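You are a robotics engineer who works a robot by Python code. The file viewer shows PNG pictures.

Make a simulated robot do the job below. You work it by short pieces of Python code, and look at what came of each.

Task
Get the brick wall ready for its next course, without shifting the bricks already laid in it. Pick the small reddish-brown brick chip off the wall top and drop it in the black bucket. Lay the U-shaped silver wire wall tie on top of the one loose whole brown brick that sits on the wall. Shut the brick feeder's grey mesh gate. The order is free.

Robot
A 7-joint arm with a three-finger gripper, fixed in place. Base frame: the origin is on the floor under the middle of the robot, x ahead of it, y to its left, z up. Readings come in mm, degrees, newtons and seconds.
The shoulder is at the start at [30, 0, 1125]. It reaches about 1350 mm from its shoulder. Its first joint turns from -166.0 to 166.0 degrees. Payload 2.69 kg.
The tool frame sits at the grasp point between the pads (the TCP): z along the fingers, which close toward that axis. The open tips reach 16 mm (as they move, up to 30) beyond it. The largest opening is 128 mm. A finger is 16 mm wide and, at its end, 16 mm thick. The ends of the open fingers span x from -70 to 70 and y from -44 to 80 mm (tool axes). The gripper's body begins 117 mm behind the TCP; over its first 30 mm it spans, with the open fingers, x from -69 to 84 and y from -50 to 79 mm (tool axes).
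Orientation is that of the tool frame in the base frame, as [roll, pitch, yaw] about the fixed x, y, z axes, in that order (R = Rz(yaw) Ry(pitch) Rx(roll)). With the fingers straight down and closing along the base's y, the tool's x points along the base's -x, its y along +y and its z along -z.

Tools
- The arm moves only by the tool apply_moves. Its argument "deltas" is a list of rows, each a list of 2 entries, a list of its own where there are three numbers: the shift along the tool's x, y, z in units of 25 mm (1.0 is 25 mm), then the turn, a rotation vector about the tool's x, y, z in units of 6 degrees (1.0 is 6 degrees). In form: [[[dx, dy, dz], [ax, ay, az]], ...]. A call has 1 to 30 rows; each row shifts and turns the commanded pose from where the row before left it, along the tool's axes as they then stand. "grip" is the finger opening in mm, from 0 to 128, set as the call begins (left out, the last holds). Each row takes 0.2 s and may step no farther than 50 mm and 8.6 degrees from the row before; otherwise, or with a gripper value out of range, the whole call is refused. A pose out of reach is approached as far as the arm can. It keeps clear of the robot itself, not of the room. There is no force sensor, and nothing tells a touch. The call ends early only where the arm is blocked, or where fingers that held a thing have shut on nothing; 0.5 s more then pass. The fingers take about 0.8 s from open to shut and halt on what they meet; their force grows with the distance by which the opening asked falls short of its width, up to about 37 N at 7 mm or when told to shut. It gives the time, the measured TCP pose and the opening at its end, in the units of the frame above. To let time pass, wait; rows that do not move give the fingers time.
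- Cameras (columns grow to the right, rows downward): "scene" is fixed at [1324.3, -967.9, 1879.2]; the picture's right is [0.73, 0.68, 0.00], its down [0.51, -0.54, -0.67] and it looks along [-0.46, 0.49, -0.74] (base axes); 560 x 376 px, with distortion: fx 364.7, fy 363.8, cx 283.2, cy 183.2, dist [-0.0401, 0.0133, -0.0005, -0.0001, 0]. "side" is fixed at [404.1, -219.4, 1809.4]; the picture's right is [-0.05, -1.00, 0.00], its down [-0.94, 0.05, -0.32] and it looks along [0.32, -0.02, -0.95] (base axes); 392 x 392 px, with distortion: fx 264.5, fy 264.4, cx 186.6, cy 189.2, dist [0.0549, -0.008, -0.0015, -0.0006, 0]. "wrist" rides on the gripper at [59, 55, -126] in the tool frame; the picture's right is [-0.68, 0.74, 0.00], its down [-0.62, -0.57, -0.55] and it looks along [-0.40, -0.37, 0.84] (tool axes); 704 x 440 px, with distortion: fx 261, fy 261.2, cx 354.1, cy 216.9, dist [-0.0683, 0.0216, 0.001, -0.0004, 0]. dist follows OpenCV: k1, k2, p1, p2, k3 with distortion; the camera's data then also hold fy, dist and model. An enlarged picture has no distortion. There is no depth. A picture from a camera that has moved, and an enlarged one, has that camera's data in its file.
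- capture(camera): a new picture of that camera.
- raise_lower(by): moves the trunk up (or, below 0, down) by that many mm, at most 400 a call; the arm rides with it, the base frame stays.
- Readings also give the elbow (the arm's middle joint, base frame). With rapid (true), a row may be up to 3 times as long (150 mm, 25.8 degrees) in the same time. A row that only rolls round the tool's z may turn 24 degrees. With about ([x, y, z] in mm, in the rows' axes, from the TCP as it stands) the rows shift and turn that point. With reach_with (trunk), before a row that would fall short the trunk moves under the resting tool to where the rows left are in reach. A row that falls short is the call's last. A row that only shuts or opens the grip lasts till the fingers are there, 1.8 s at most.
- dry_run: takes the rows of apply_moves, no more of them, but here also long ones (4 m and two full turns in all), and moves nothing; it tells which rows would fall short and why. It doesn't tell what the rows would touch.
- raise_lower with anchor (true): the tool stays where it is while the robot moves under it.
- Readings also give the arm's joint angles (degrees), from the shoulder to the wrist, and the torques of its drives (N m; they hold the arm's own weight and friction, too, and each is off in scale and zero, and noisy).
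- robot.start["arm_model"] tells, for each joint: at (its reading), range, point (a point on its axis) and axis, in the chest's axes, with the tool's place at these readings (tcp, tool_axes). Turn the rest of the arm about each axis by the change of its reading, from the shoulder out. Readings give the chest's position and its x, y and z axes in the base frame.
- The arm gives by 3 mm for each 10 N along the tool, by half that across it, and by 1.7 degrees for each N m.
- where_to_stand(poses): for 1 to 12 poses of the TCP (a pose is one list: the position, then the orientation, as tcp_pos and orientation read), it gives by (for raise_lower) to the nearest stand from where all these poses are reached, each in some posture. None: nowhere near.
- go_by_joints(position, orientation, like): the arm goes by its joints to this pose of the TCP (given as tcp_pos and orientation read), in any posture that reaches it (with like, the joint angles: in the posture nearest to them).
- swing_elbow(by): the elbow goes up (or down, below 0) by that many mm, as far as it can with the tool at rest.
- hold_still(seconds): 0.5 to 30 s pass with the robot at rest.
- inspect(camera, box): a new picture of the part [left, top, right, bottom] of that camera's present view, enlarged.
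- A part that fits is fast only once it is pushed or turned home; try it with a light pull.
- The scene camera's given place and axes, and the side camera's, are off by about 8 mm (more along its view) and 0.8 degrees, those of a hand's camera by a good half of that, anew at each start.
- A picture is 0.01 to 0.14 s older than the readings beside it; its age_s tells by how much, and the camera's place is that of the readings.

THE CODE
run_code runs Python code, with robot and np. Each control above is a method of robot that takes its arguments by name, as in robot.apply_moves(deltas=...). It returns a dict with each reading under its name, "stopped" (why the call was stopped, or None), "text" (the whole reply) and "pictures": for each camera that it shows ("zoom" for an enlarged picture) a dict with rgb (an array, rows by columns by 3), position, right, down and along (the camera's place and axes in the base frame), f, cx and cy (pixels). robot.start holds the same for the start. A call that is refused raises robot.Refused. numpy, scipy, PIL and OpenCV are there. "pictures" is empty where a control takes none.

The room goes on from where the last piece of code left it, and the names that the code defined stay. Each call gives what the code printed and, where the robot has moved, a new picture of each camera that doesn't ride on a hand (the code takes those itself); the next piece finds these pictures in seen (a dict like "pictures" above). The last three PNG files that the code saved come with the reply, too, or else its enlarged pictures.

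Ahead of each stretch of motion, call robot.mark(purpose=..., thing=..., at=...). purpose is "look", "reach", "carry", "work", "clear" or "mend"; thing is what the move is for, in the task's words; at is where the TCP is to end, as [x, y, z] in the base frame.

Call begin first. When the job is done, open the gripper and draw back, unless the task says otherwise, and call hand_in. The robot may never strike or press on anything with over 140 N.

Request:
begin()

```text
The code runs in /workdir/runs/start0.
time_s: 0.0
tcp_pos: [697.1, 99.2, 1281.5]
orientation: [-179.8, 0.0, -179.9]
finger_gap: 127.9
joint angles: [-5.8, 4.3, 10.1, 89.3, 1.0, 74.9, 5.6]
joint torques: [-3.62, -28.4, -24.26, -18.83, 0.85, -0.36, 0.42]
elbow: [159.4, 13.9, 1653.7]
trunk travel left (down, up): [-72.0, 278.0]
chest position: [22.2, 25.8, 1123.5]
chest axes: [[0.9998, -0.0004, -0.0198], [0.0, 0.9997, -0.0226], [0.0198, 0.0226, 0.9996]]
at 0 s; pictures: scene, side
```

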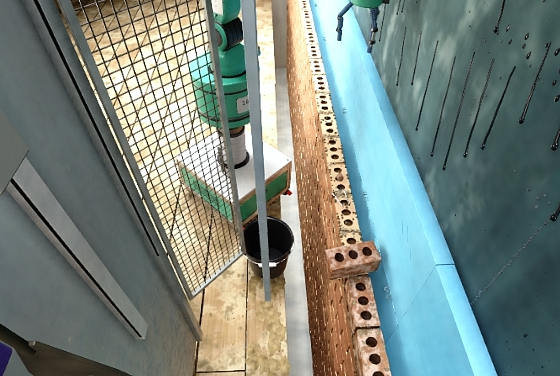

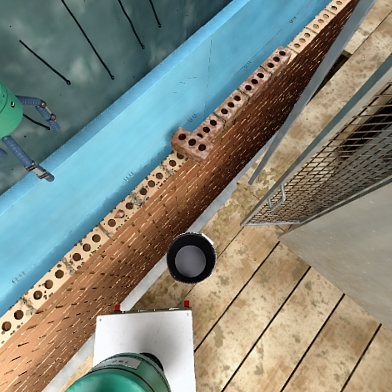

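```python
import cv2, json
from PIL import Image
print(robot.start.keys())
print(robot.start['text'])
print(robot.start['arm_model'])
def save(p,name,s=1):
    im=Image.fromarray(p['rgb'].astype('uint8'))
    if s!=1: im=im.resize((int(im.width*s),int(im.height*s)),Image.LANCZOS)
    im.save(name)
P={}
for c in ['scene','side','wrist']:
    r=robot.capture(camera=c); P[c]=r['pictures'][c]
    print({k:v for k,v in P[c].items() if k!='rgb'})
save(P['scene'],'scene.png',2.5); save(P['side'],'side.png',3); save(P['wrist'],'wrist.png',2)
```

```text
dict_keys(['stopped', 'text', 'time_s', 'tcp_pos', 'orientation', 'finger_gap', 'joint angles', 'joint torques', 'elbow', 'trunk travel left (down, up)', 'chest position', 'chest axes', 'pictures', 'arm_model'])
time_s: 0.0
tcp_pos: [697.1, 99.2, 1281.5]
orientation: [-179.8, 0.0, -179.9]
finger_gap: 127.9
joint angles: [-5.8, 4.3, 10.1, 89.3, 1.0, 74.9, 5.6]
joint torques: [-3.62, -28.4, -24.26, -18.83, 0.85, -0.36, 0.42]
elbow: [159.4, 13.9, 1653.7]
trunk travel left (down, up): [-72.0, 278.0]
chest position: [22.2, 25.8, 1123.5]
chest axes: [[0.9998, -0.0004, -0.0198], [0.0, 0.9997, -0.0226], [0.0198, 0.0226, 0.9996]]
{'at': [-5.84, 4.32, 10.12, 89.34, 0.98, 74.88, 5.61], 'range': [[-164.0, 164.0], [-84.0, 118.0], [-26.0, 95.0], [2.0, 147.0], [-164.0, 164.0], [-115.0, 115.0], [-172.0, 172.0]], 'point': [[11.3, -21.4, -177.4], [7.8, -25.4, 0.5], [23.0, -29.5, 275.7], [129.6, -23.8, 533.7], [297.5, -6.7, 542.4], [633.3, 29.3, 467.4], [636.2, 32.2, 397.5]], 'axis': [[0.0198, 0.0226, -0.9996], [-0.1022, 0.9945, 0.0204], [-0.1022, 0.9945, 0.0204], [-0.1022, 0.9945, 0.0204], [0.9707, 0.1042, -0.2167], [-0.0985, 0.9944, 0.0371], [0.0414, 0.0414, -0.9983]], 'slides': [False, False, False, False, False, False, False], 'tcp': [644.9, 40.9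, 187.9], 'tool_axes': [[-0.9991, 0.0009, -0.0414], [-0.0008, 0.9991, 0.0414], [0.0414, 0.0414, -0.9983]]}
{'position': array([1324.3, -967.9, 1879.2]), 'right': array([0.729 , 0.6845, 0.    ]), 'down': array([ 0.5098, -0.543 , -0.6672]), 'along': array([-0.4567,  0.4864, -0.7448]), 'f': 364.7, 'cx': 283.2, 'cy': 183.2, 'fy': 363.8, 'dist': array([-0.0401,  0.0133, -0.0005, -0.0001,  0.    ]), 'model': 'radial', 'age_s': 0.016}
{'position': array([ 404.1, -219.4, 1809.4]), 'right': array([-0.0544, -0.9985,  0.    ]), 'down': array([-0.945 ,  0.0515, -0.3231]), 'along': array([ 0.3226, -0.0176, -0.9464]), 'f': 264.5, 'cx': 186.6, 'cy': 189.2, 'fy': 264.4, 'dist': array([ 0.0549, -0.008 , -0.0015, -0.0006,  0.    ]), 'model': 'radial', 'age_s': 0.023}
{'position': array([ 637. ,  154.5, 1408.3]), 'right': array([ 0.6769,  0.7361, -0.0017]), 'down': array([ 0.6145, -0.5638,  0.5518]), 'along': array([ 0.4053, -0.3745, -0.8339]), 'f': 261.0, 'cx': 354.1, 'cy': 216.9, 'fy': 261.2, 'dist': array([-0.0683,  0.0216,  0.001 , -0.0004,  0.    ]), 'model': 'radial', 'age_s': 0.019}
at 0 s; pictures: scene.png, side.png, wrist.png
```

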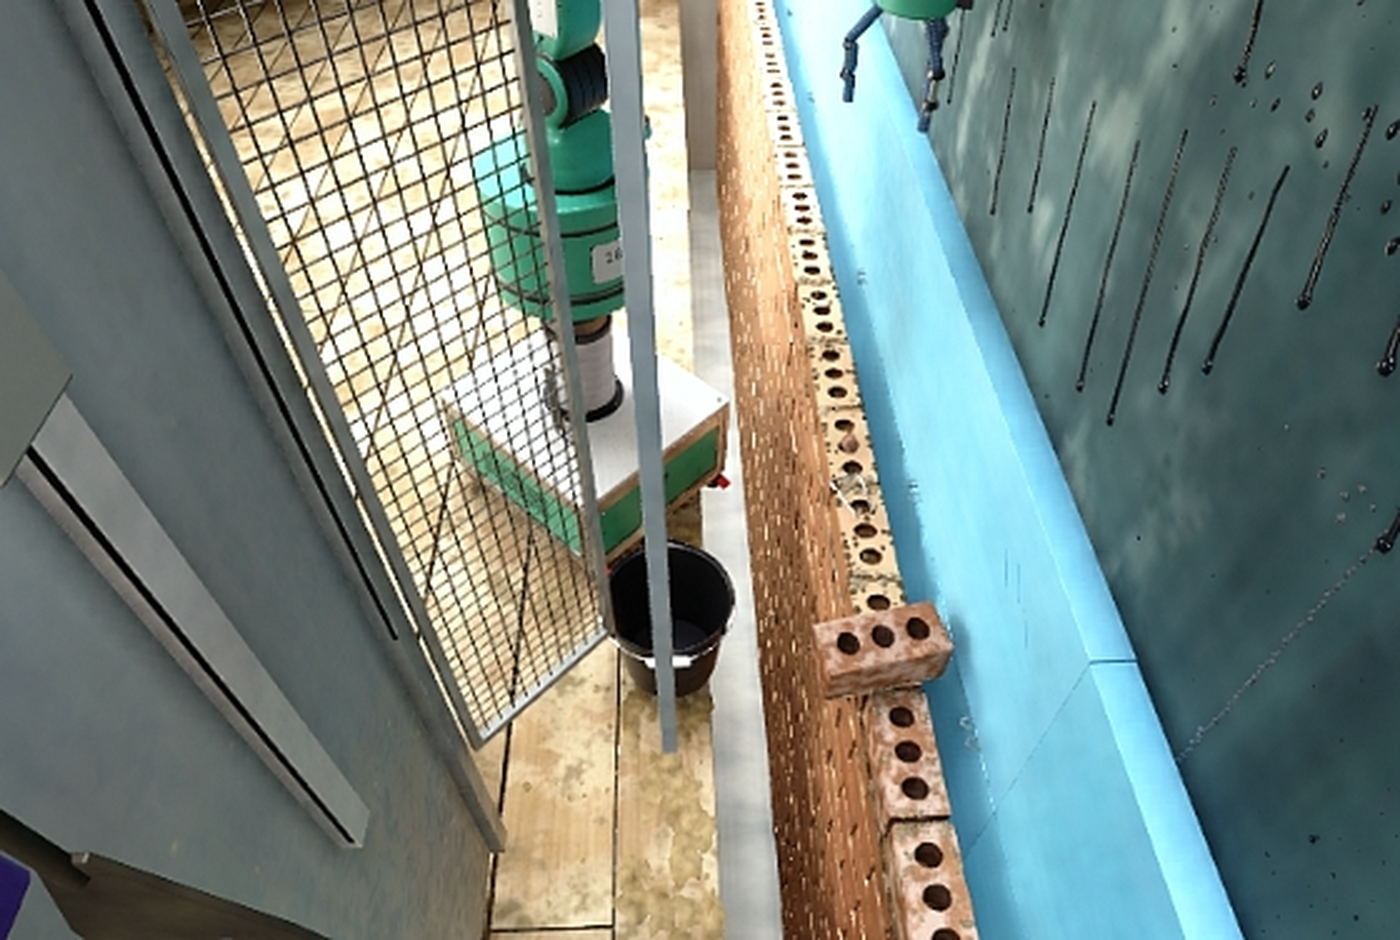

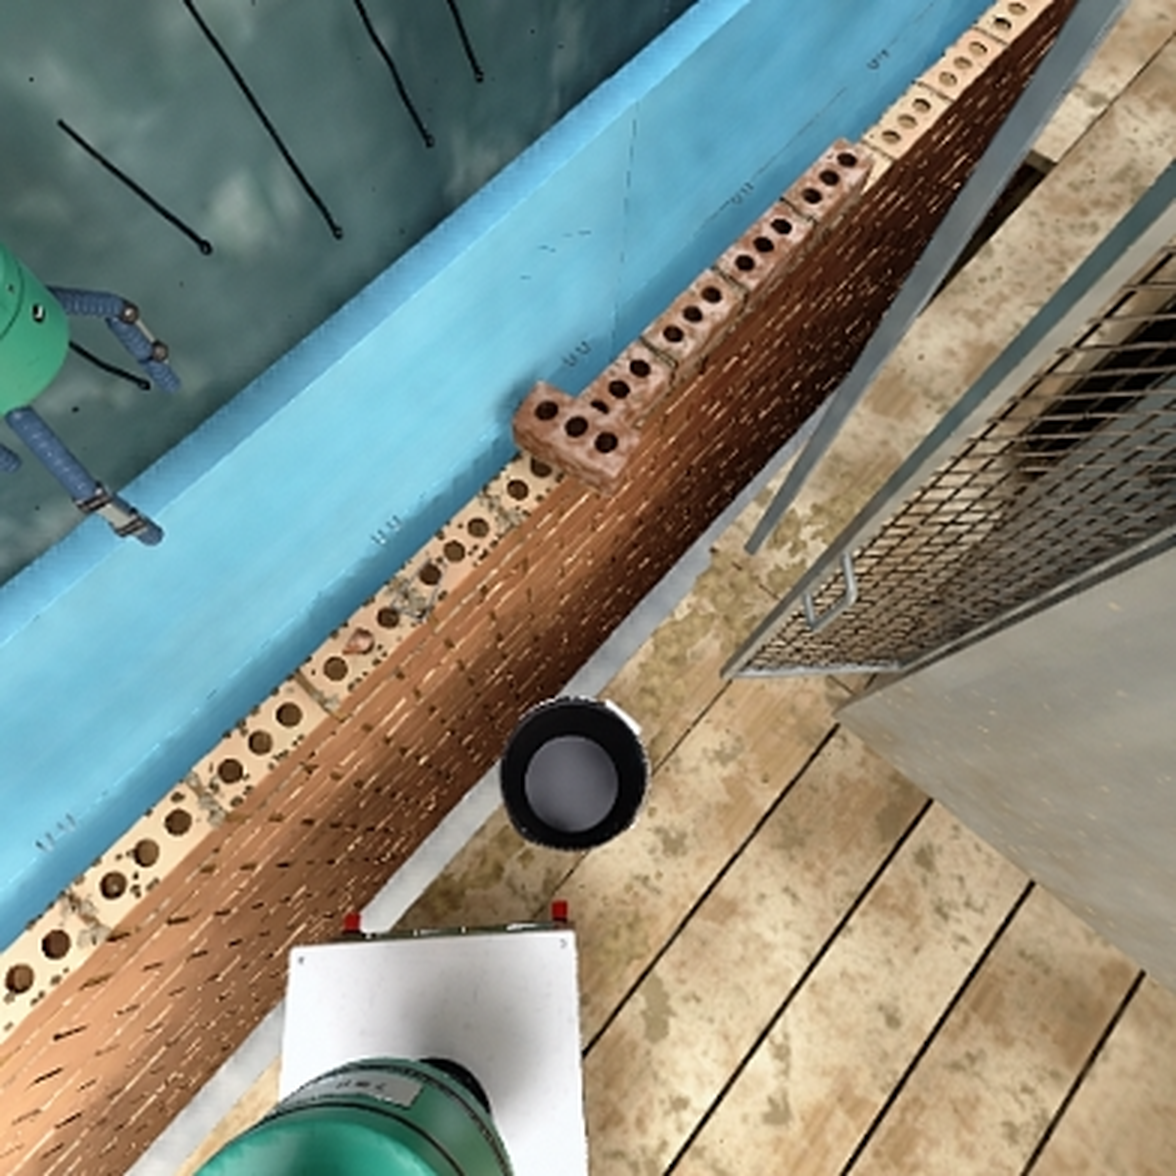

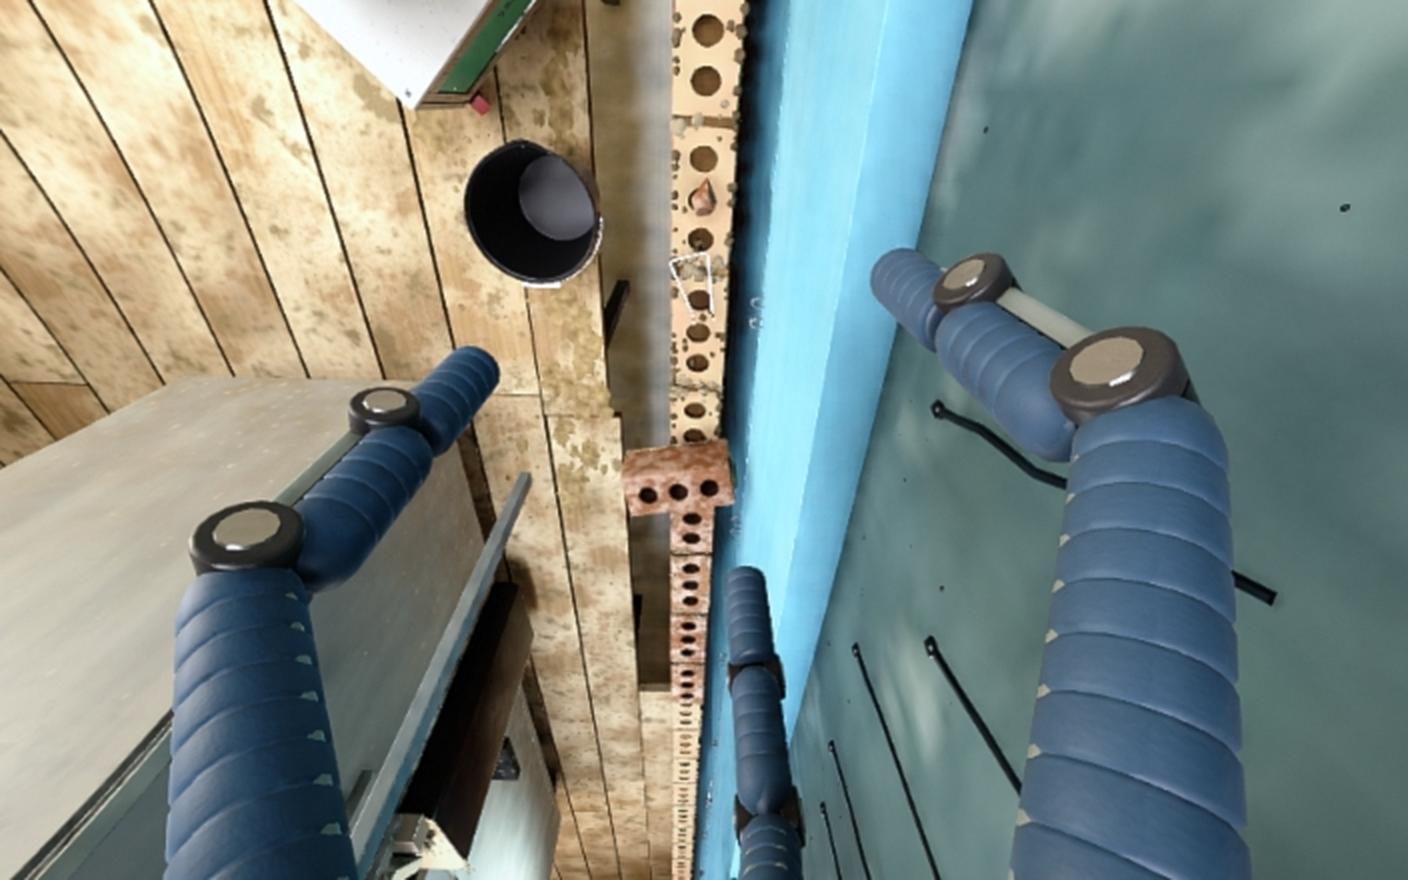

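```python
def zoom(c,box,name=None):
    r=robot.inspect(camera=c,box=box); p=r['pictures']['zoom']
    if name: save(p,name)
    return p
Z={}
Z['w1']=zoom('wrist',[310,70,390,170],'z1.png')
Z['sc1']=zoom('scene',[310,160,370,220],'z2.png')
Z['si1']=zoom('side',[100,175,160,235],'z3.png')
for k,p in Z.items(): print(k,p['rgb'].shape,{k:v for k,v in p.items() if k!='rgb'})
```

```text
w1 (442, 704, 3) {'position': array([ 637. ,  154.5, 1408.3]), 'right': array([ 0.6769,  0.7361, -0.0017]), 'down': array([ 0.6145, -0.5638,  0.5518]), 'along': array([ 0.4053, -0.3745, -0.8339]), 'f': 1115.2, 'cx': 369.7, 'cy': 642.3, 'age_s': 0.019}
sc1 (375, 560, 3) {'position': array([1324.3, -967.9, 1879.2]), 'right': array([0.729 , 0.6845, 0.    ]), 'down': array([ 0.5098, -0.543 , -0.6672]), 'along': array([-0.4567,  0.4864, -0.7448]), 'f': 2268.2, 'cx': -74.0, 'cy': 145.1, 'age_s': 0.016}
si1 (392, 392, 3) {'position': array([ 404.1, -219.4, 1809.4]), 'right': array([-0.0544, -0.9985,  0.    ]), 'down': array([-0.945 ,  0.0515, -0.3231]), 'along': array([ 0.3226, -0.0176, -0.9464]), 'f': 1729.9, 'cx': 564.0, 'cy': 92.6, 'age_s': 0.023}
at 0 s; pictures: z1.png, z2.png, z3.png
```

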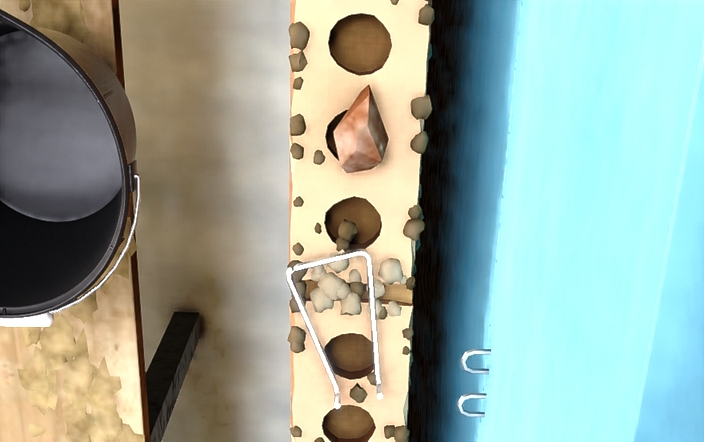

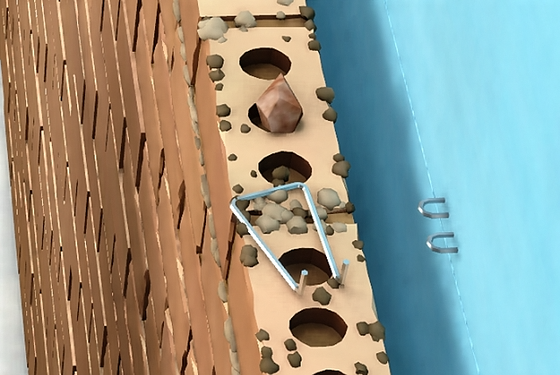

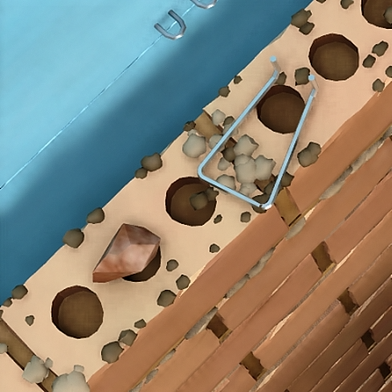

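```python
def ray(p,u,v):
    if 'dist' in p:
        K=np.array([[p['f'],0,p['cx']],[0,p['fy'],p['cy']],[0,0,1]])
        x,y=cv2.undistortPoints(np.array([[[u,v]]],float),K,np.array(p['dist']))[0,0]
    else:
        x=(u-p['cx'])/p['f']; y=(v-p['cy'])/p.get('fy',p['f'])
    d=x*np.array(p['right'])+y*np.array(p['down'])+np.array(p['along'])
    return np.array(p['position'],float),d/np.linalg.norm(d)
def proj(p,X):
    X=np.array(X,float)-p['position']
    x,y,z=X@p['right'],X@p['down'],X@p['along']
    x/=z;y/=z
    if 'dist' in p:
        k1,k2,p1,p2,k3=p['dist'];r=x*x+y*y;s=1+k1*r+k2*r*r
        x,y=x*s+2*p1*x*y+p2*(r+2*x*x),y*s+p1*(r+2*y*y)+2*p2*x*y
    return np.array([x*p['f']+p['cx'],y*p.get('fy',p['f'])+p['cy']])
def tri(obs):
    A=np.zeros((3,3));b=np.zeros(3);R=[ray(*o) for o in obs]
    for o,d in R:
        M=np.eye(3)-np.outer(d,d);A+=M;b+=M@o
    X=np.linalg.solve(A,b)
    return X,[round(float(np.linalg.norm(np.cross(X-o,d))),1) for o,d in R]
def onz(p,u,v,z):
    o,d=ray(p,u,v);return o+d*(z-o[2])/d[2]
np.set_printoptions(precision=1,suppress=True)
F={'hole0':[(360,44),(265,63),(77,311)],
'hole2':[(353,222),(285,166),(190,201)],
'hole3':[(350,355),(306,268),(282,109)],
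'hole4':[(348,425),(318,327),(334,57)],
'chiptip':[(370,86),(283,74),(93,279)],
'tieA':[(289,270),(233,202),(268,208)],
'tieB':[(367,253),(303,185),(200,173)],
'tieEndAtop':[(338,405),(304,272),(311,77)],
'tieEndBtop':[(380,396),(346,261),(274,60)],
}
for k,o in F.items():
    obs=[(Z['w1'],*o[0]),(Z['sc1'],*o[1]),(Z['si1'],*o[2])]
    print(k,*tri(obs),'| w+sc',*tri(obs[:2]),'| w+si',*tri([obs[0],obs[2]]),'|sc+si',*tri(obs[1:]))
Z['w2']=zoom('wrist',[300,200,380,280],'z1.png')
Z['sc2']=zoom('scene',[315,225,395,295],'z2.png')
Z['si2']=zoom('side',[160,110,225,175],'z3.png')
```

```text
hole0 [678.4 104.  609.6] [9.3, 0.7, 9.8] | w+sc [684.3  98.6 616.9] [1.8, 1.8] | w+si [677.3 103.5 615. ] [9.5, 9.5] |sc+si [672.9 112.7 598.1] [0.9, 0.9]
hole2 [754.5  26.9 611.6] [8.8, 1.7, 9.8] | w+sc [760.1  22.8 618.5] [1.1, 1.1] | w+si [752.3  26.4 617.9] [9.2, 9.2] |sc+si [749.9  34.5 599.9] [2.2, 2.2]
hole3 [822.2 -38.5 608.4] [8.7, 2.7, 10.3] | w+sc [827.7 -42.5 615.2] [0.3, 0.3] | w+si [817.8 -38.6 619.4] [9.2, 9.2] |sc+si [818.4 -30.9 595.4] [2.8, 2.8]
hole4 [860.5 -76.7 609.7] [8.6, 3.1, 10.4] | w+sc [866.  -80.2 616.5] [0.1, 0.1] | w+si [855.6 -76.4 620.6] [9.2, 9.2] |sc+si [857.1 -69.6 596.7] [3.3, 3.3]
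chiptip [699.7  93.1 619.8] [8.9, 2.8, 10.2] | w+sc [706.1  88.7 628. ] [0.6, 0.6] | w+si [698.6  92.2 619.7] [9.5, 9.5] |sc+si [694.6 101.3 608.6] [3.4, 3.4]
tieA [747.4 -28.1 611.4] [9.1, 2.6, 10.5] | w+sc [753.6 -31.7 618.8] [0.8, 0.8] | w+si [745.4 -28.7 615.2] [9.7, 9.7] |sc+si [742.5 -20.8 599.3] [3.4, 3.4]
tieB [775.6  20.2 612.3] [9.2, 2.1, 10.4] | w+sc [781.4  16.1 619.6] [1.0, 1.0] | w+si [773.1  19.6 618.6] [9.7, 9.7] |sc+si [770.9  28.  600. ] [2.7, 2.7]
tieEndAtop [835.5 -63.6 637.9] [9.0, 2.1, 10.4] | w+sc [841.  -67.3 644.5] [1.1, 1.1] | w+si [831.7 -63.2 647. ] [9.5, 9.5] |sc+si [831.5 -56.7 625.5] [2.7, 2.7]
tieEndBtop [850.7 -36.4 638.1] [9.3, 2.8, 11.0] | w+sc [856.5 -40.  645.3] [0.8, 0.8] | w+si [846.8 -36.7 646.4] [9.9, 9.9] |sc+si [846.7 -29.2 625.5] [3.6, 3.6]
at 0 s; pictures: z1.png, z2.png, z3.png
```

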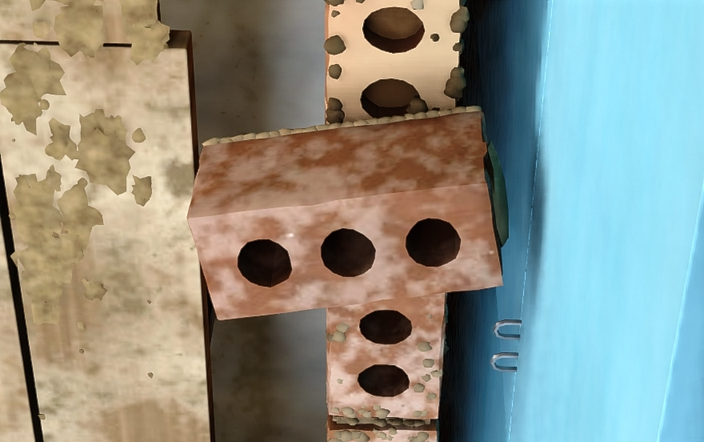

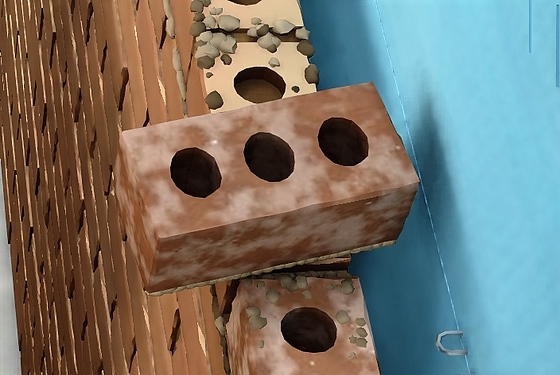

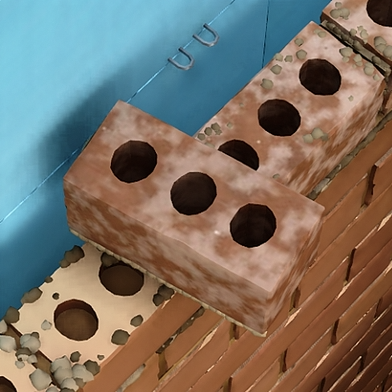

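```python
F2={'bh0':[(264,262),(195,172),(253,226)],
'bh1':[(348,252),(269,157),(193,193)],
'bh2':[(433,242),(343,141),(133,161)],
'bc_nl':[(188,217),(119,131),(267,291)],
'bc_nr':[(487,183),(372,82),(64,174)],
'bc_fl':[(218,320),(159,237),(322,206)],
'bc_fr':[(503,286),(419,182),(119,100)],
}
for k,o in F2.items():
    obs=[(Z['w2'],*o[0]),(Z['sc2'],*o[1]),(Z['si2'],*o[2])]
    print(k,*tri(obs),'| w+sc',*tri(obs[:2]),'| w+si',*tri([obs[0],obs[2]]),'|sc+si',*tri(obs[1:]))
Z['si3']=zoom('side',[230,140,330,240],'z1.png')
Z['sc3']=zoom('scene',[150,200,310,350],'z2.png')
Z['sc4']=zoom('scene',[130,0,310,130],'z3.png')
```

```text
bh0 [ 997.7 -325.   697.3] [8.7, 4.7, 11.6] | w+sc [1003.4 -327.   704.3] [0.5, 0.5] | w+si [ 991.  -322.9  706.2] [9.7, 9.7] |sc+si [ 995.5 -320.5  684.3] [5.4, 5.4]
bh1 [1028.6 -279.9  697.3] [8.3, 4.3, 11.0] | w+sc [1033.8 -282.   703.9] [0.4, 0.4] | w+si [1021.4 -277.9  706.6] [9.2, 9.2] |sc+si [1026.7 -275.3  685. ] [5.1, 5.1]
bh2 [1059.1 -234.2  697.9] [8.1, 4.3, 10.8] | w+sc [1064.  -236.4  704.4] [0.4, 0.4] | w+si [1050.9 -232.3  708.4] [8.9, 8.9] |sc+si [1057.7 -229.2  685.7] [5.0, 5.0]
bc_nl [ 939.8 -333.4  697.4] [9.0, 2.8, 10.6] | w+sc [ 945.2 -336.5  703.7] [0.6, 0.6] | w+si [ 933.6 -329.6  708.5] [9.3, 9.3] |sc+si [ 936.9 -329.   684.3] [3.0, 3.0]
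bc_nr [1047.7 -179.   698.7] [6.8, 3.0, 8.8] | w+sc [1051.8 -180.9  704. ] [0.2, 0.2] | w+si [1041.6 -177.9  706.8] [7.5, 7.5] |sc+si [1046.2 -174.8  688.9] [3.9, 3.9]
bc_fl [1010.9 -381.4  698.8] [9.0, 4.2, 11.3] | w+sc [1016.4 -384.1  705.8] [0.5, 0.5] | w+si [1002.5 -377.   711. ] [9.4, 9.4] |sc+si [1009.  -377.1  684.8] [4.3, 4.3]
bc_fr [1116.1 -225.5  697.9] [8.5, 4.4, 11.5] | w+sc [1121.  -227.7  704.8] [0.2, 0.2] | w+si [1106.3 -223.4  709.5] [9.4, 9.4] |sc+si [1115.  -220.4  685.1] [5.4, 5.4]
at 0 s; pictures: z1.png, z2.png, z3.png
```

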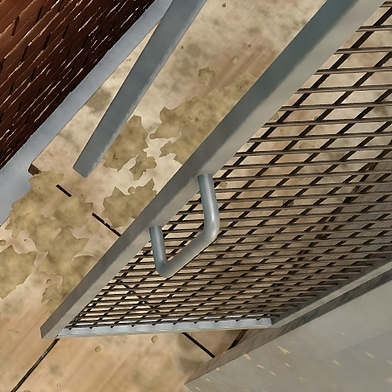

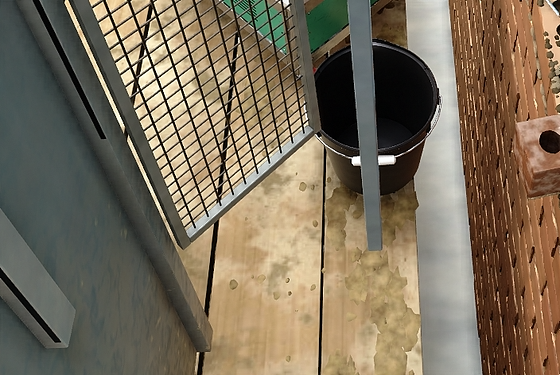

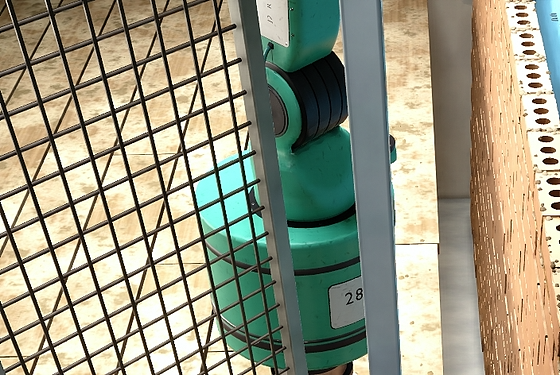

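```python
print('stile bottom',tri([(Z['si3'],43,335),(Z['sc3'],319,133)]))
print('hinge bottom',tri([(Z['si3'],278,325),(Z['sc3'],183,247)]))
print('post bottom',tri([(Z['si3'],78,173),(Z['sc3'],375,250)]),tri([(P['wrist'],263,237),(Z['sc3'],375,250)]))
print('hinge post bottom',tri([(Z['si3'],187,384),(Z['sc3'],205,350)]), onz(Z['sc3'],205,350,0), onz(Z['si3'],187,384,0))
Z['si4']=zoom('side',[270,0,392,130],'z1.png')
Z['si5']=zoom('side',[270,100,392,260],'z2.png')
Z['w3']=zoom('wrist',[0,220,300,440],'z3.png')
```

```text
stile bottom (array([ 645.3, -491.2,  518.2]), [6.3, 6.3])
hinge bottom (array([ 641.7, -781.6,  526.4]), [8.9, 8.9])
post bottom (array([ 861.5, -568.8,  503.5]), [4.3, 4.3]) (array([ 874.6, -580.2,  547.4]), [4.6, 4.6])
hinge post bottom (array([ 627.3, -812.3,   91.2]), [2.2, 2.2]) [ 593.4 -802.7    0. ] [ 637.8 -845.7    0. ]
at 0 s; pictures: z1.png, z2.png, z3.png
```

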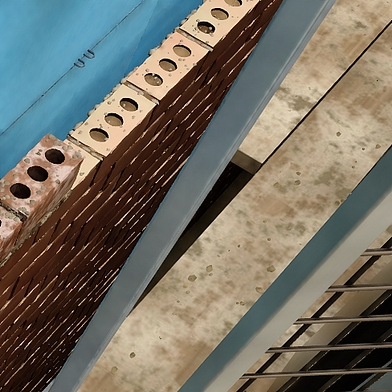

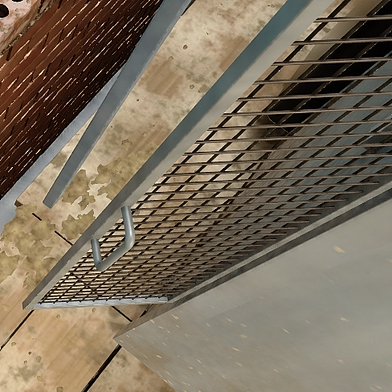

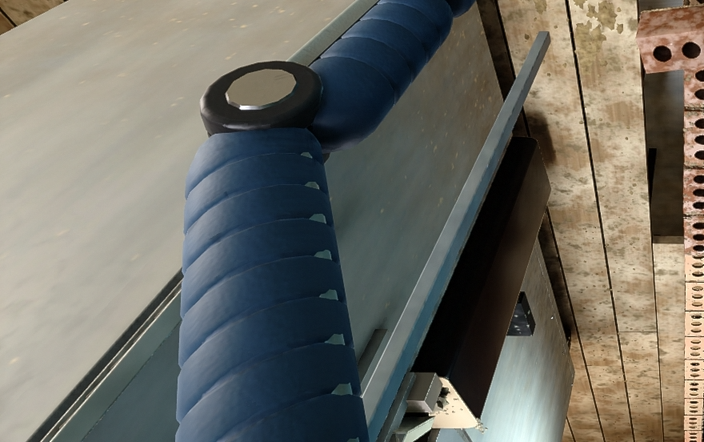

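```python
Z['sc5']=zoom('scene',[380,230,480,300],'z1.png')
Z['si6']=zoom('side',[180,0,260,80],'z2.png')
Z['si7']=zoom('side',[155,222,227,294],'z3.png')
```

```text
at 0 s; pictures: z1.png, z2.png, z3.png
```

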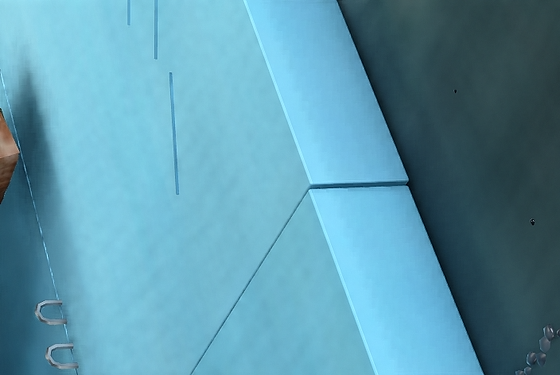

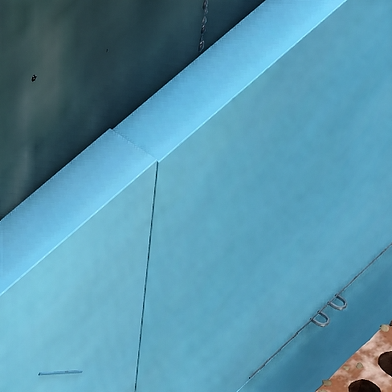

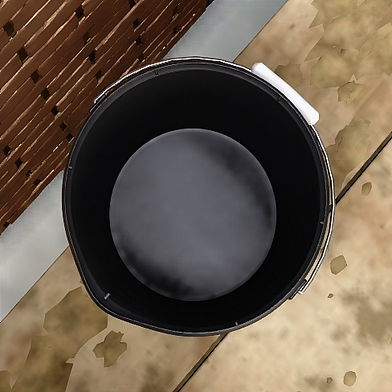

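```python
Z['sc6']=zoom('scene',[320,0,400,60],'z1.png')
Z['si8']=zoom('side',[0,90,100,190],'z2.png')
Z['sc7']=zoom('scene',[225,210,315,285],'z3.png')
```

```text
at 0 s; pictures: z1.png, z2.png, z3.png
```

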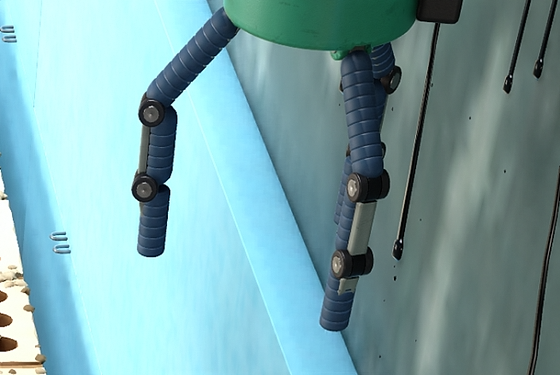

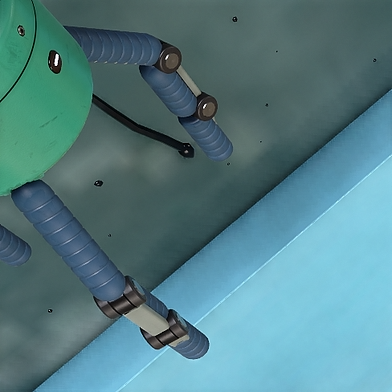

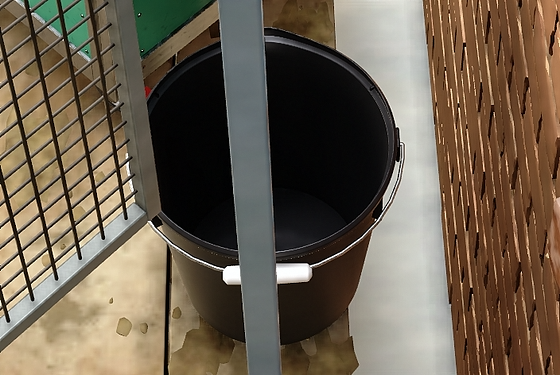

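```python
from scipy.spatial.transform import Rotation as Rot
print('board front',tri([(Z['sc5'],310,187),(Z['si6'],157,162)]))
print('board back',tri([(Z['sc5'],408,183),(Z['si6'],112,128)]))
print('grip l',tri([(Z['sc7'],223,275),(Z['si7'],315,120)]))
print('grip r',tri([(Z['sc7'],312,273),(Z['si7'],256,66)]))
def circ(Pn):
    Pn=np.array(Pn);A=np.c_[2*Pn[:,:2],np.ones(len(Pn))];s=np.linalg.lstsq(A,(Pn[:,:2]**2).sum(1),rcond=None)[0]
    return s[:2],np.sqrt(s[2]+s[0]**2+s[1]**2)
for z in [220,250,280,310]:
    print(z,circ([onz(Z['si7'],u,v,z) for u,v in [(64,200),(197,57),(333,195),(200,336)]]),
      circ([onz(Z['sc7'],u,v,z) for u,v in [(280,29),(395,140),(290,258),(160,220),(185,58)]]),
      circ([onz(P['wrist'],u/2,v/2,z) for u,v in [(465,205),(525,140),(599,215),(535,285)]]))
def RT(r): return Rot.from_euler('xyz',r['orientation'],degrees=True).as_matrix(),np.array(r['tcp_pos'],float)
R0,t0=RT(robot.start)
for a in [90,210,330]:
    X=t0+R0@np.array([72*np.cos(np.radians(a)),72*np.sin(np.radians(a)),16])
    print(a,X,proj(P['wrist'],X)*2,proj(Z['sc6'],X),proj(Z['si8'],X))
Z['wc']=zoom('wrist',[330,80,372,116],'z1.png')
Z['scc']=zoom('scene',[325,166,355,188],'z2.png')
Z['sic']=zoom('side',[107,201,132,226],'z3.png')
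```

```text
board front (array([1290.3, -360.4, 1035.3]), [6.4, 6.4])
board back (array([1324.4, -327.6, 1038.1]), [6.5, 6.5])
grip l (array([ 598.1, -382.9,  221.9]), [3.5, 3.5])
grip r (array([ 661.6, -321.2,  222.5]), [6.0, 6.0])
220 (array([ 526.7, -254.5]), np.float64(144.63292148893828)) (array([ 514.3, -235. ]), np.float64(145.32297578368838)) (array([ 540.7, -278.8]), np.float64(148.79217436465277))
250 (array([ 524.4, -253.8]), np.float64(141.90296827095236)) (array([ 528.9, -248.2]), np.float64(142.69539063813062)) (array([ 543.1, -267.9]), np.float64(145.0357448174519))
280 (array([ 522. , -253.2]), np.float64(139.1730150529651)) (array([ 543.6, -261.5]), np.float64(140.06780549257454)) (array([ 545.6, -257. ]), np.float64(141.27931527025035))
310 (array([ 519.7, -252.5]), np.float64(136.44306183497753)) (array([ 558.2, -274.7]), np.float64(137.44022034701686)) (array([ 548., -246.]), np.float64(137.52288572304928))
90 [ 697.   171.1 1265.2] [906.1 242. ] [358.7 226.3] [ 19.3 247.1]
210 [ 759.5   63.3 1265.6] [749.2 557. ] [344.  330.3] [219.4 143.1]
330 [ 634.8   63.  1265.6] [476.7 337.6] [161.7 255.5] [197.  338.1]
at 0 s; pictures: z1.png, z2.png, z3.png
```

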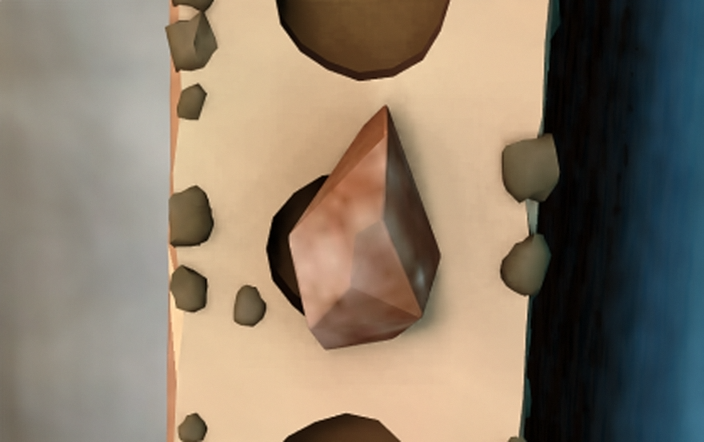

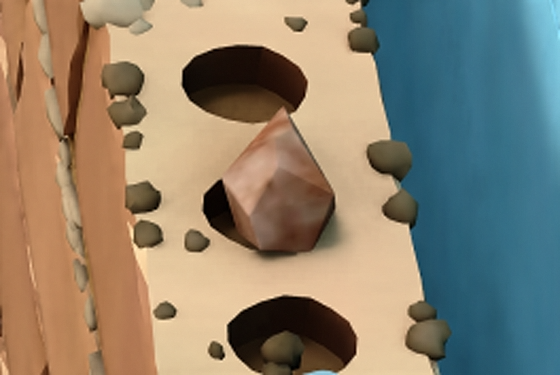

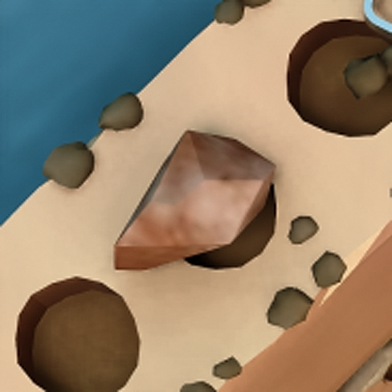

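```python
Z['f90']=zoom('wrist',[420,115,500,185],'z1.png')
Z['f210']=zoom('wrist',[340,275,410,340],'z2.png')
Z['f330']=zoom('wrist',[190,165,270,235],'z3.png')
```

```text
at 0 s; pictures: z1.png, z2.png, z3.png
```

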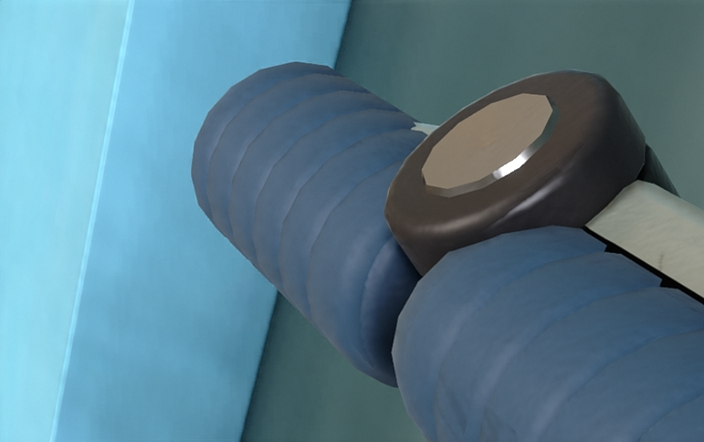

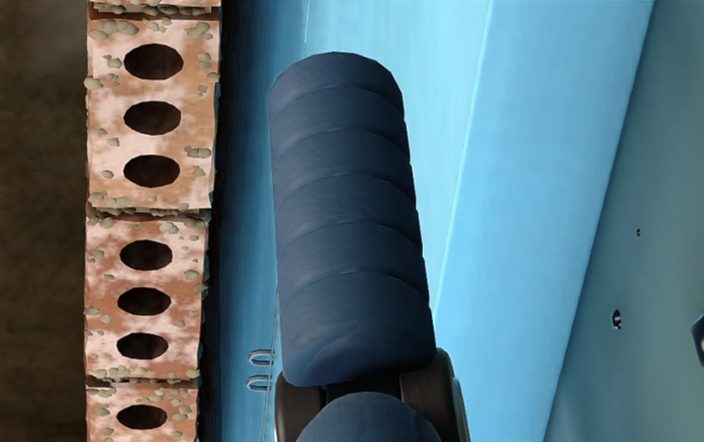

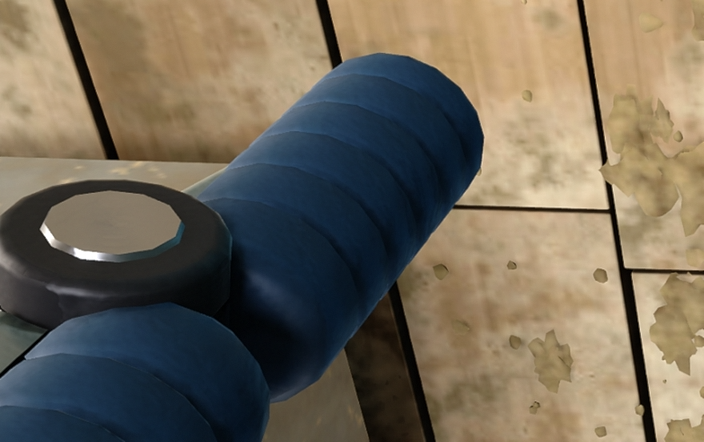

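```python
def overlay(p,polys,name,s=1):
    im=np.ascontiguousarray(p['rgb'].astype('uint8'))
    if s!=1: im=cv2.resize(im,None,fx=s,fy=s,interpolation=cv2.INTER_CUBIC)
    cols=[(255,0,0),(0,255,0),(255,255,0),(255,0,255),(0,255,255)]
    for i,pl in enumerate(polys):
        uv=np.array([(proj(p,X)+.5)*s-.5 for X in pl])
        uv=np.clip(uv,-5000,5000)
        if len(pl)==1: cv2.circle(im,tuple(int(a) for a in np.round(uv[0])),3,cols[i%5],-1)
        else: cv2.polylines(im,[np.round(uv*16).astype(np.int32)],False,cols[i%5],1,cv2.LINE_AA,4)
    Image.fromarray(im).save(name)
def ring(R,t,a,r,z,rad=8):
    c=np.array([r*np.cos(np.radians(a)),r*np.sin(np.radians(a)),z])
    return [t+R@(c+rad*np.array([np.cos(b),np.sin(b),0])) for b in np.linspace(0,2*np.pi,30)]
for i,a in enumerate([90,210,330]):
    overlay(Z['f%d'%a],[ring(R0,t0,a,72,z) for z in (16,12,0,-12)],'z%d.png'%(i+1))
```

```text
at 0 s; pictures: z1.png, z2.png, z3.png
```

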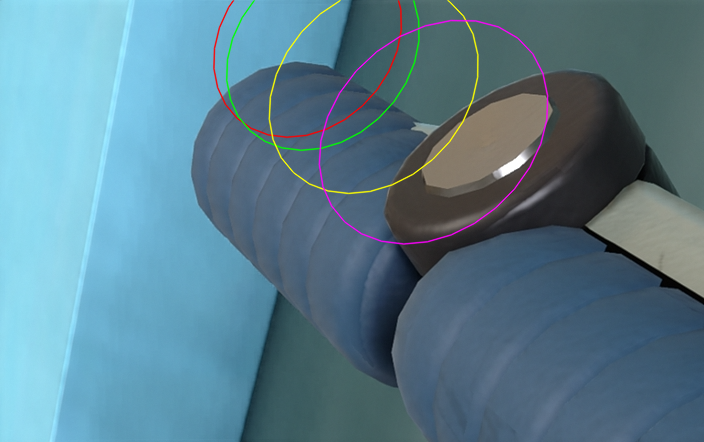

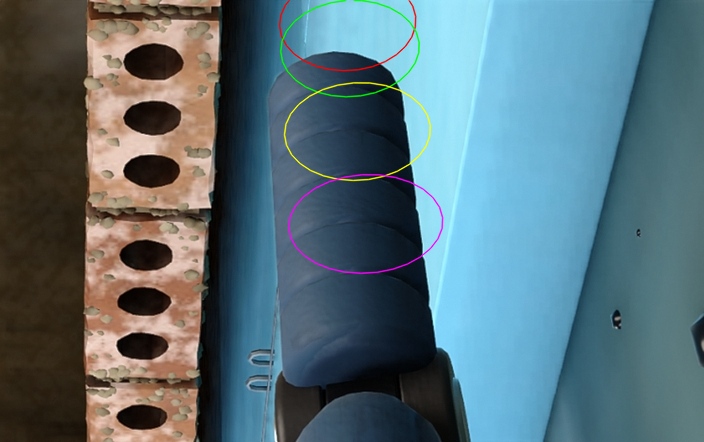

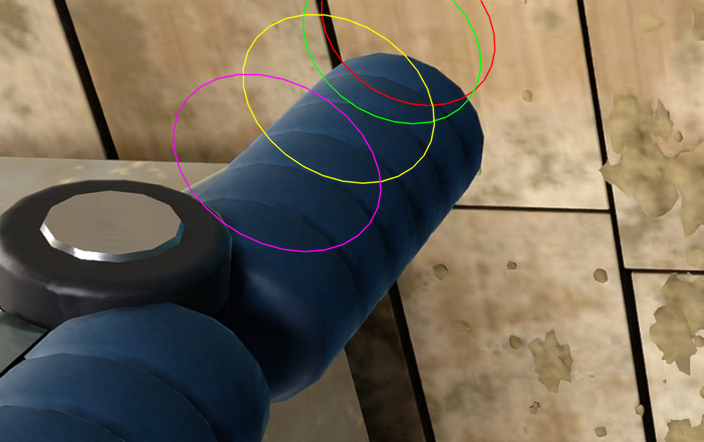

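```python
from scipy.optimize import least_squares
def camname(p):
    for c in ('scene','side'):
        if np.linalg.norm(np.array(p['position'])-P[c]['position'])<1: return c
    return 'wrist'
CAL={c:np.zeros(6) for c in ('scene','side','wrist')}
def cor(p,cal=None):
    cal=cal or CAL
    d=cal[camname(p)]
    A=np.array([p['right'],p['down'],p['along']]).T
    U,_,Vt=np.linalg.svd(A);A=U@Vt
    q=dict(p); q['position']=np.array(p['position'])+A@d[:3]
    B=A@Rot.from_rotvec(np.radians(d[3:])).as_matrix()
    q['right'],q['down'],q['along']=B.T
    return q
def ctri(obs): return tri([(cor(p),u,v) for p,u,v in obs])
def fing_sd(p,u,v,R,t,a,r,zt,rho=3,rad=8):
    o,d=ray(p,u,v);o=R.T@(o-t);d=R.T@d
    c=np.array([r*np.cos(np.radians(a)),r*np.sin(np.radians(a)),zt])
    s0=(c-o)@d
    X=o+np.outer(s0+np.linspace(-50,20,500),d)-c
    q=np.c_[np.hypot(X[:,0],X[:,1])-(rad-rho),X[:,2]+rho]
    return (np.linalg.norm(np.maximum(q,0),axis=1)+np.minimum(q.max(1),0)-rho).min()
FEAT=[]
for k,o in F.items():
    if k!='chiptip': FEAT.append([(Z['w1'],*o[0]),(Z['sc1'],*o[1]),(Z['si1'],*o[2])])
for k,o in F2.items():
    if k!='bc_nr': FEAT.append([(Z['w2'],*o[0]),(Z['sc2'],*o[1]),(Z['si2'],*o[2])])
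FEAT+= [[(Z['sc5'],310,187),(Z['si6'],157,162)],[(Z['sc5'],408,183),(Z['si6'],112,128)],
 [(Z['sc7'],223,275),(Z['si7'],315,120)],[(Z['sc7'],312,273),(Z['si7'],256,66),(Z['w1'],52,320)]]
SIL=[]
for uv in [(192,170),(210,110),(250,73),(295,62),(335,69),(380,101),(200,208),(270,283),(330,347)]: SIL.append((Z['f90'],*uv,R0,t0,90,72,16))
for uv in [(334,52),(300,60),(370,59),(268,100),(403,95),(275,220),(281,330),(416,210),(430,300)]: SIL.append((Z['f210'],*uv,R0,t0,210,72,16))
for uv in [(380,53),(440,70),(478,115),(482,160),(440,223),(390,288),(335,68),(285,112),(240,157)]: SIL.append((Z['f330'],*uv,R0,t0,330,72,16))
for uv in [(137,240),(166,240),(151,257),(139,210),(168,210)]: SIL.append((Z['sc6'],*uv,R0,t0,330,72,16))
for uv in [(322,315),(350,318),(334,331)]: SIL.append((Z['sc6'],*uv,R0,t0,210,72,16))
for uv in [(232,147),(226,159),(210,158),(195,140)]: SIL.append((Z['si8'],*uv,R0,t0,210,72,16))
for uv in [(209,342),(204,357),(188,357),(197,329)]: SIL.append((Z['si8'],*uv,R0,t0,330,72,16))
for uv in [(31,248),(27,261),(12,263),(15,233)]: SIL.append((Z['si8'],*uv,R0,t0,90,72,16))
LEVEL=[[0,1,2,3],[8,9,10,11,12,13]]
def resid(x,verbose=False):
    cal={'scene':x[:6],'side':x[6:12],'wrist':x[12:18]}
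    res=list(x[:12]/np.array([6,6,10,.6,.6,.6]*2))+list(x[12:18]/np.array([4,4,6,.4,.4,.4]))
    cache={}
    def C(p):
        if id(p) not in cache: cache[id(p)]=cor(p,cal)
        return cache[id(p)]
    Xs=[]
    for f in FEAT:
        ob=[(C(p),u,v) for p,u,v in f];X,e=tri(ob);Xs.append(X)
        for o_ in ob:
            o,d=ray(*o_);res+=list(np.cross(X-o,d)/(0.3+0.0007*np.linalg.norm(X-o)))
        if verbose: print(X,e)
    for L in LEVEL:
        z=np.array([Xs[i][2] for i in L]);res+=list((z-z.mean())/1.5)
    s=[fing_sd(C(o[0]),*o[1:]) for o in SIL]
    if verbose: print(np.array(s))
    res+=[a/(0.4 if camname(o[0])=='wrist' else 1.5) for a,o in zip(s,SIL)]
    return np.array(res)
sol=least_squares(resid,np.zeros(18),diff_step=None,x_scale=[5,5,5,.5,.5,.5]*3)
resid(sol.x,True)
CAL={'scene':sol.x[:6],'side':sol.x[6:12],'wrist':sol.x[12:]}
print({k:np.round(v,2).tolist() for k,v in CAL.items()})
```

```text
[680.3 111.4 604.9] [0.1, 0.6, 0.7]
[756.4  33.9 606.6] [0.3, 0.1, 0.3]
[824.3 -31.9 603.2] [0.6, 0.2, 0.5]
[862.7 -70.2 604.5] [0.5, 0.2, 0.3]
[749.2 -21.4 606.7] [0.3, 0.8, 1.1]
[777.6  27.1 607.1] [0.3, 0.2, 0.4]
[837.6 -57.2 632.8] [0.4, 0.6, 0.2]
[852.9 -29.9 632.8] [0.6, 0.3, 0.8]
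[ 999.5 -319.7  692.8] [0.2, 0.6, 0.6]
[1030.6 -274.7  692.6] [0.4, 0.2, 0.4]
[1061.5 -228.9  692.8] [0.3, 0.1, 0.3]
[ 941.4 -328.1  693.3] [0.1, 1.4, 1.3]
[1012.5 -376.2  694.6] [0.5, 0.5, 1.0]
[1118.8 -220.2  692.6] [0.5, 0.2, 0.3]
[1292.5 -359.3 1039.3] [0.4, 0.4]
[1326.7 -326.6 1041.6] [0.2, 0.2]
[ 607.5 -381.8  243.7] [0.8, 0.8]
[ 670.3 -321.3  243.7] [1.5, 1.6, 0.5]
[ 0.   0.1  0.1 -0.1 -0.2 -0.4  0.2 -0.2 -0.5 -0.1  0.  -0.1  0.1  0.
 -0.2 -0.3 -0.2  0.  -0.1  0.1  0.   0.  -0.2 -0.3 -0.2  0.   0.  -0.1
  0.4  0.3  0.7 -0.6 -0.9 -0.   0.3 -0.7  0.2 -0.  -0.6 -0.4  1.1 -0.1
 -0.9 -0.4  0.1 -1.  -0.2]
{'scene': [-0.48, 0.09, 6.81, 0.08, 0.17, 0.5], 'side': [0.54, -1.66, 3.41, 0.42, -0.17, -0.25], 'wrist': [0.65, -6.98, -3.06, 0.39, 0.24, 0.21]}
at 0 s; pictures: none, as the robot has not moved
```

```python
CH={'tip':[(386,105),(284,108),(115,268)],
'left':[(289,238),(223,182),(231,242)],
'topA':[(351,288),(275,199),(207,180)],
'topB':[(384,219),(275,150),None],
'backR':[(421,317),(334,196),(189,130)],
'backL':[(326,348),(260,250),(275,168)],
'backL2':[(311,331),(250,215),(271,180)],
'right':[(440,257),None,None],
'tip2':[(384,133),(283,112),(115,244)],
}
cams=[Z['wc'],Z['scc'],Z['sic']]
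for k,o in CH.items():
    ob=[(c,*u) for c,u in zip(cams,o) if u]
    if len(ob)>1: print(k,*ctri(ob))
    else: print(k,onz(cor(ob[0][0]),*ob[0][1:],606))
for c,n,b in zip(cams,['z1.png','z2.png','z3.png'],[(250,90,480,370),(190,95,360,265),(100,110,290,290)]):
    im=Image.fromarray(c['rgb'].astype('uint8')).crop(b);im.resize((im.width*4,im.height*4),Image.BICUBIC).save(n)
for z in [250,270,290]:
    print(z,circ([onz(cor(Z['si7']),u,v,z) for u,v in [(64,200),(197,57),(333,195),(200,336)]]),
      circ([onz(cor(Z['sc7']),u,v,z) for u,v in [(280,29),(395,140),(290,258),(160,220),(185,58)]]),
      circ([onz(cor(P['wrist']),u/2,v/2,z) for u,v in [(465,205),(525,140),(599,215),(535,285)]]))
```

```text
tip [700.2 100.5 614.3] [0.1, 1.8, 1.7]
left [705.5  64.6 613.4] [0.5, 0.2, 0.6]
topA [723.4  69.2 616.3] [1.5, 1.7, 3.0]
topB [714.8  82.7 619.8] [2.7, 2.7]
backR [738.5  76.5 621.3] [0.3, 0.1, 0.4]
backL [729.4  53.4 608.3] [0.7, 0.2, 0.7]
backL2 [723.1  53.8 618.4] [0.7, 0.6, 1.2]
right [733.9  87.  606. ]
tip2 [704.3  97.  619.6] [0.7, 0.6, 1.2]
250 (array([ 538.6, -252.1]), np.float64(141.78397588633732)) (array([ 527.3, -242.3]), np.float64(142.50198661560972)) (array([ 536.5, -250.5]), np.float64(144.20498956586312))
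270 (array([ 536.9, -251.7]), np.float64(139.96238651569314)) (array([ 537. , -251.2]), np.float64(140.74711288796544)) (array([ 538.2, -243.4]), np.float64(141.71224225166563))
290 (array([ 535.2, -251.3]), np.float64(138.14079714504643)) (array([ 546.8, -260.1]), np.float64(138.9922391603216)) (array([ 539.8, -236.3]), np.float64(139.21949493746848))
at 0 s; pictures: z1.png, z2.png, z3.png
```

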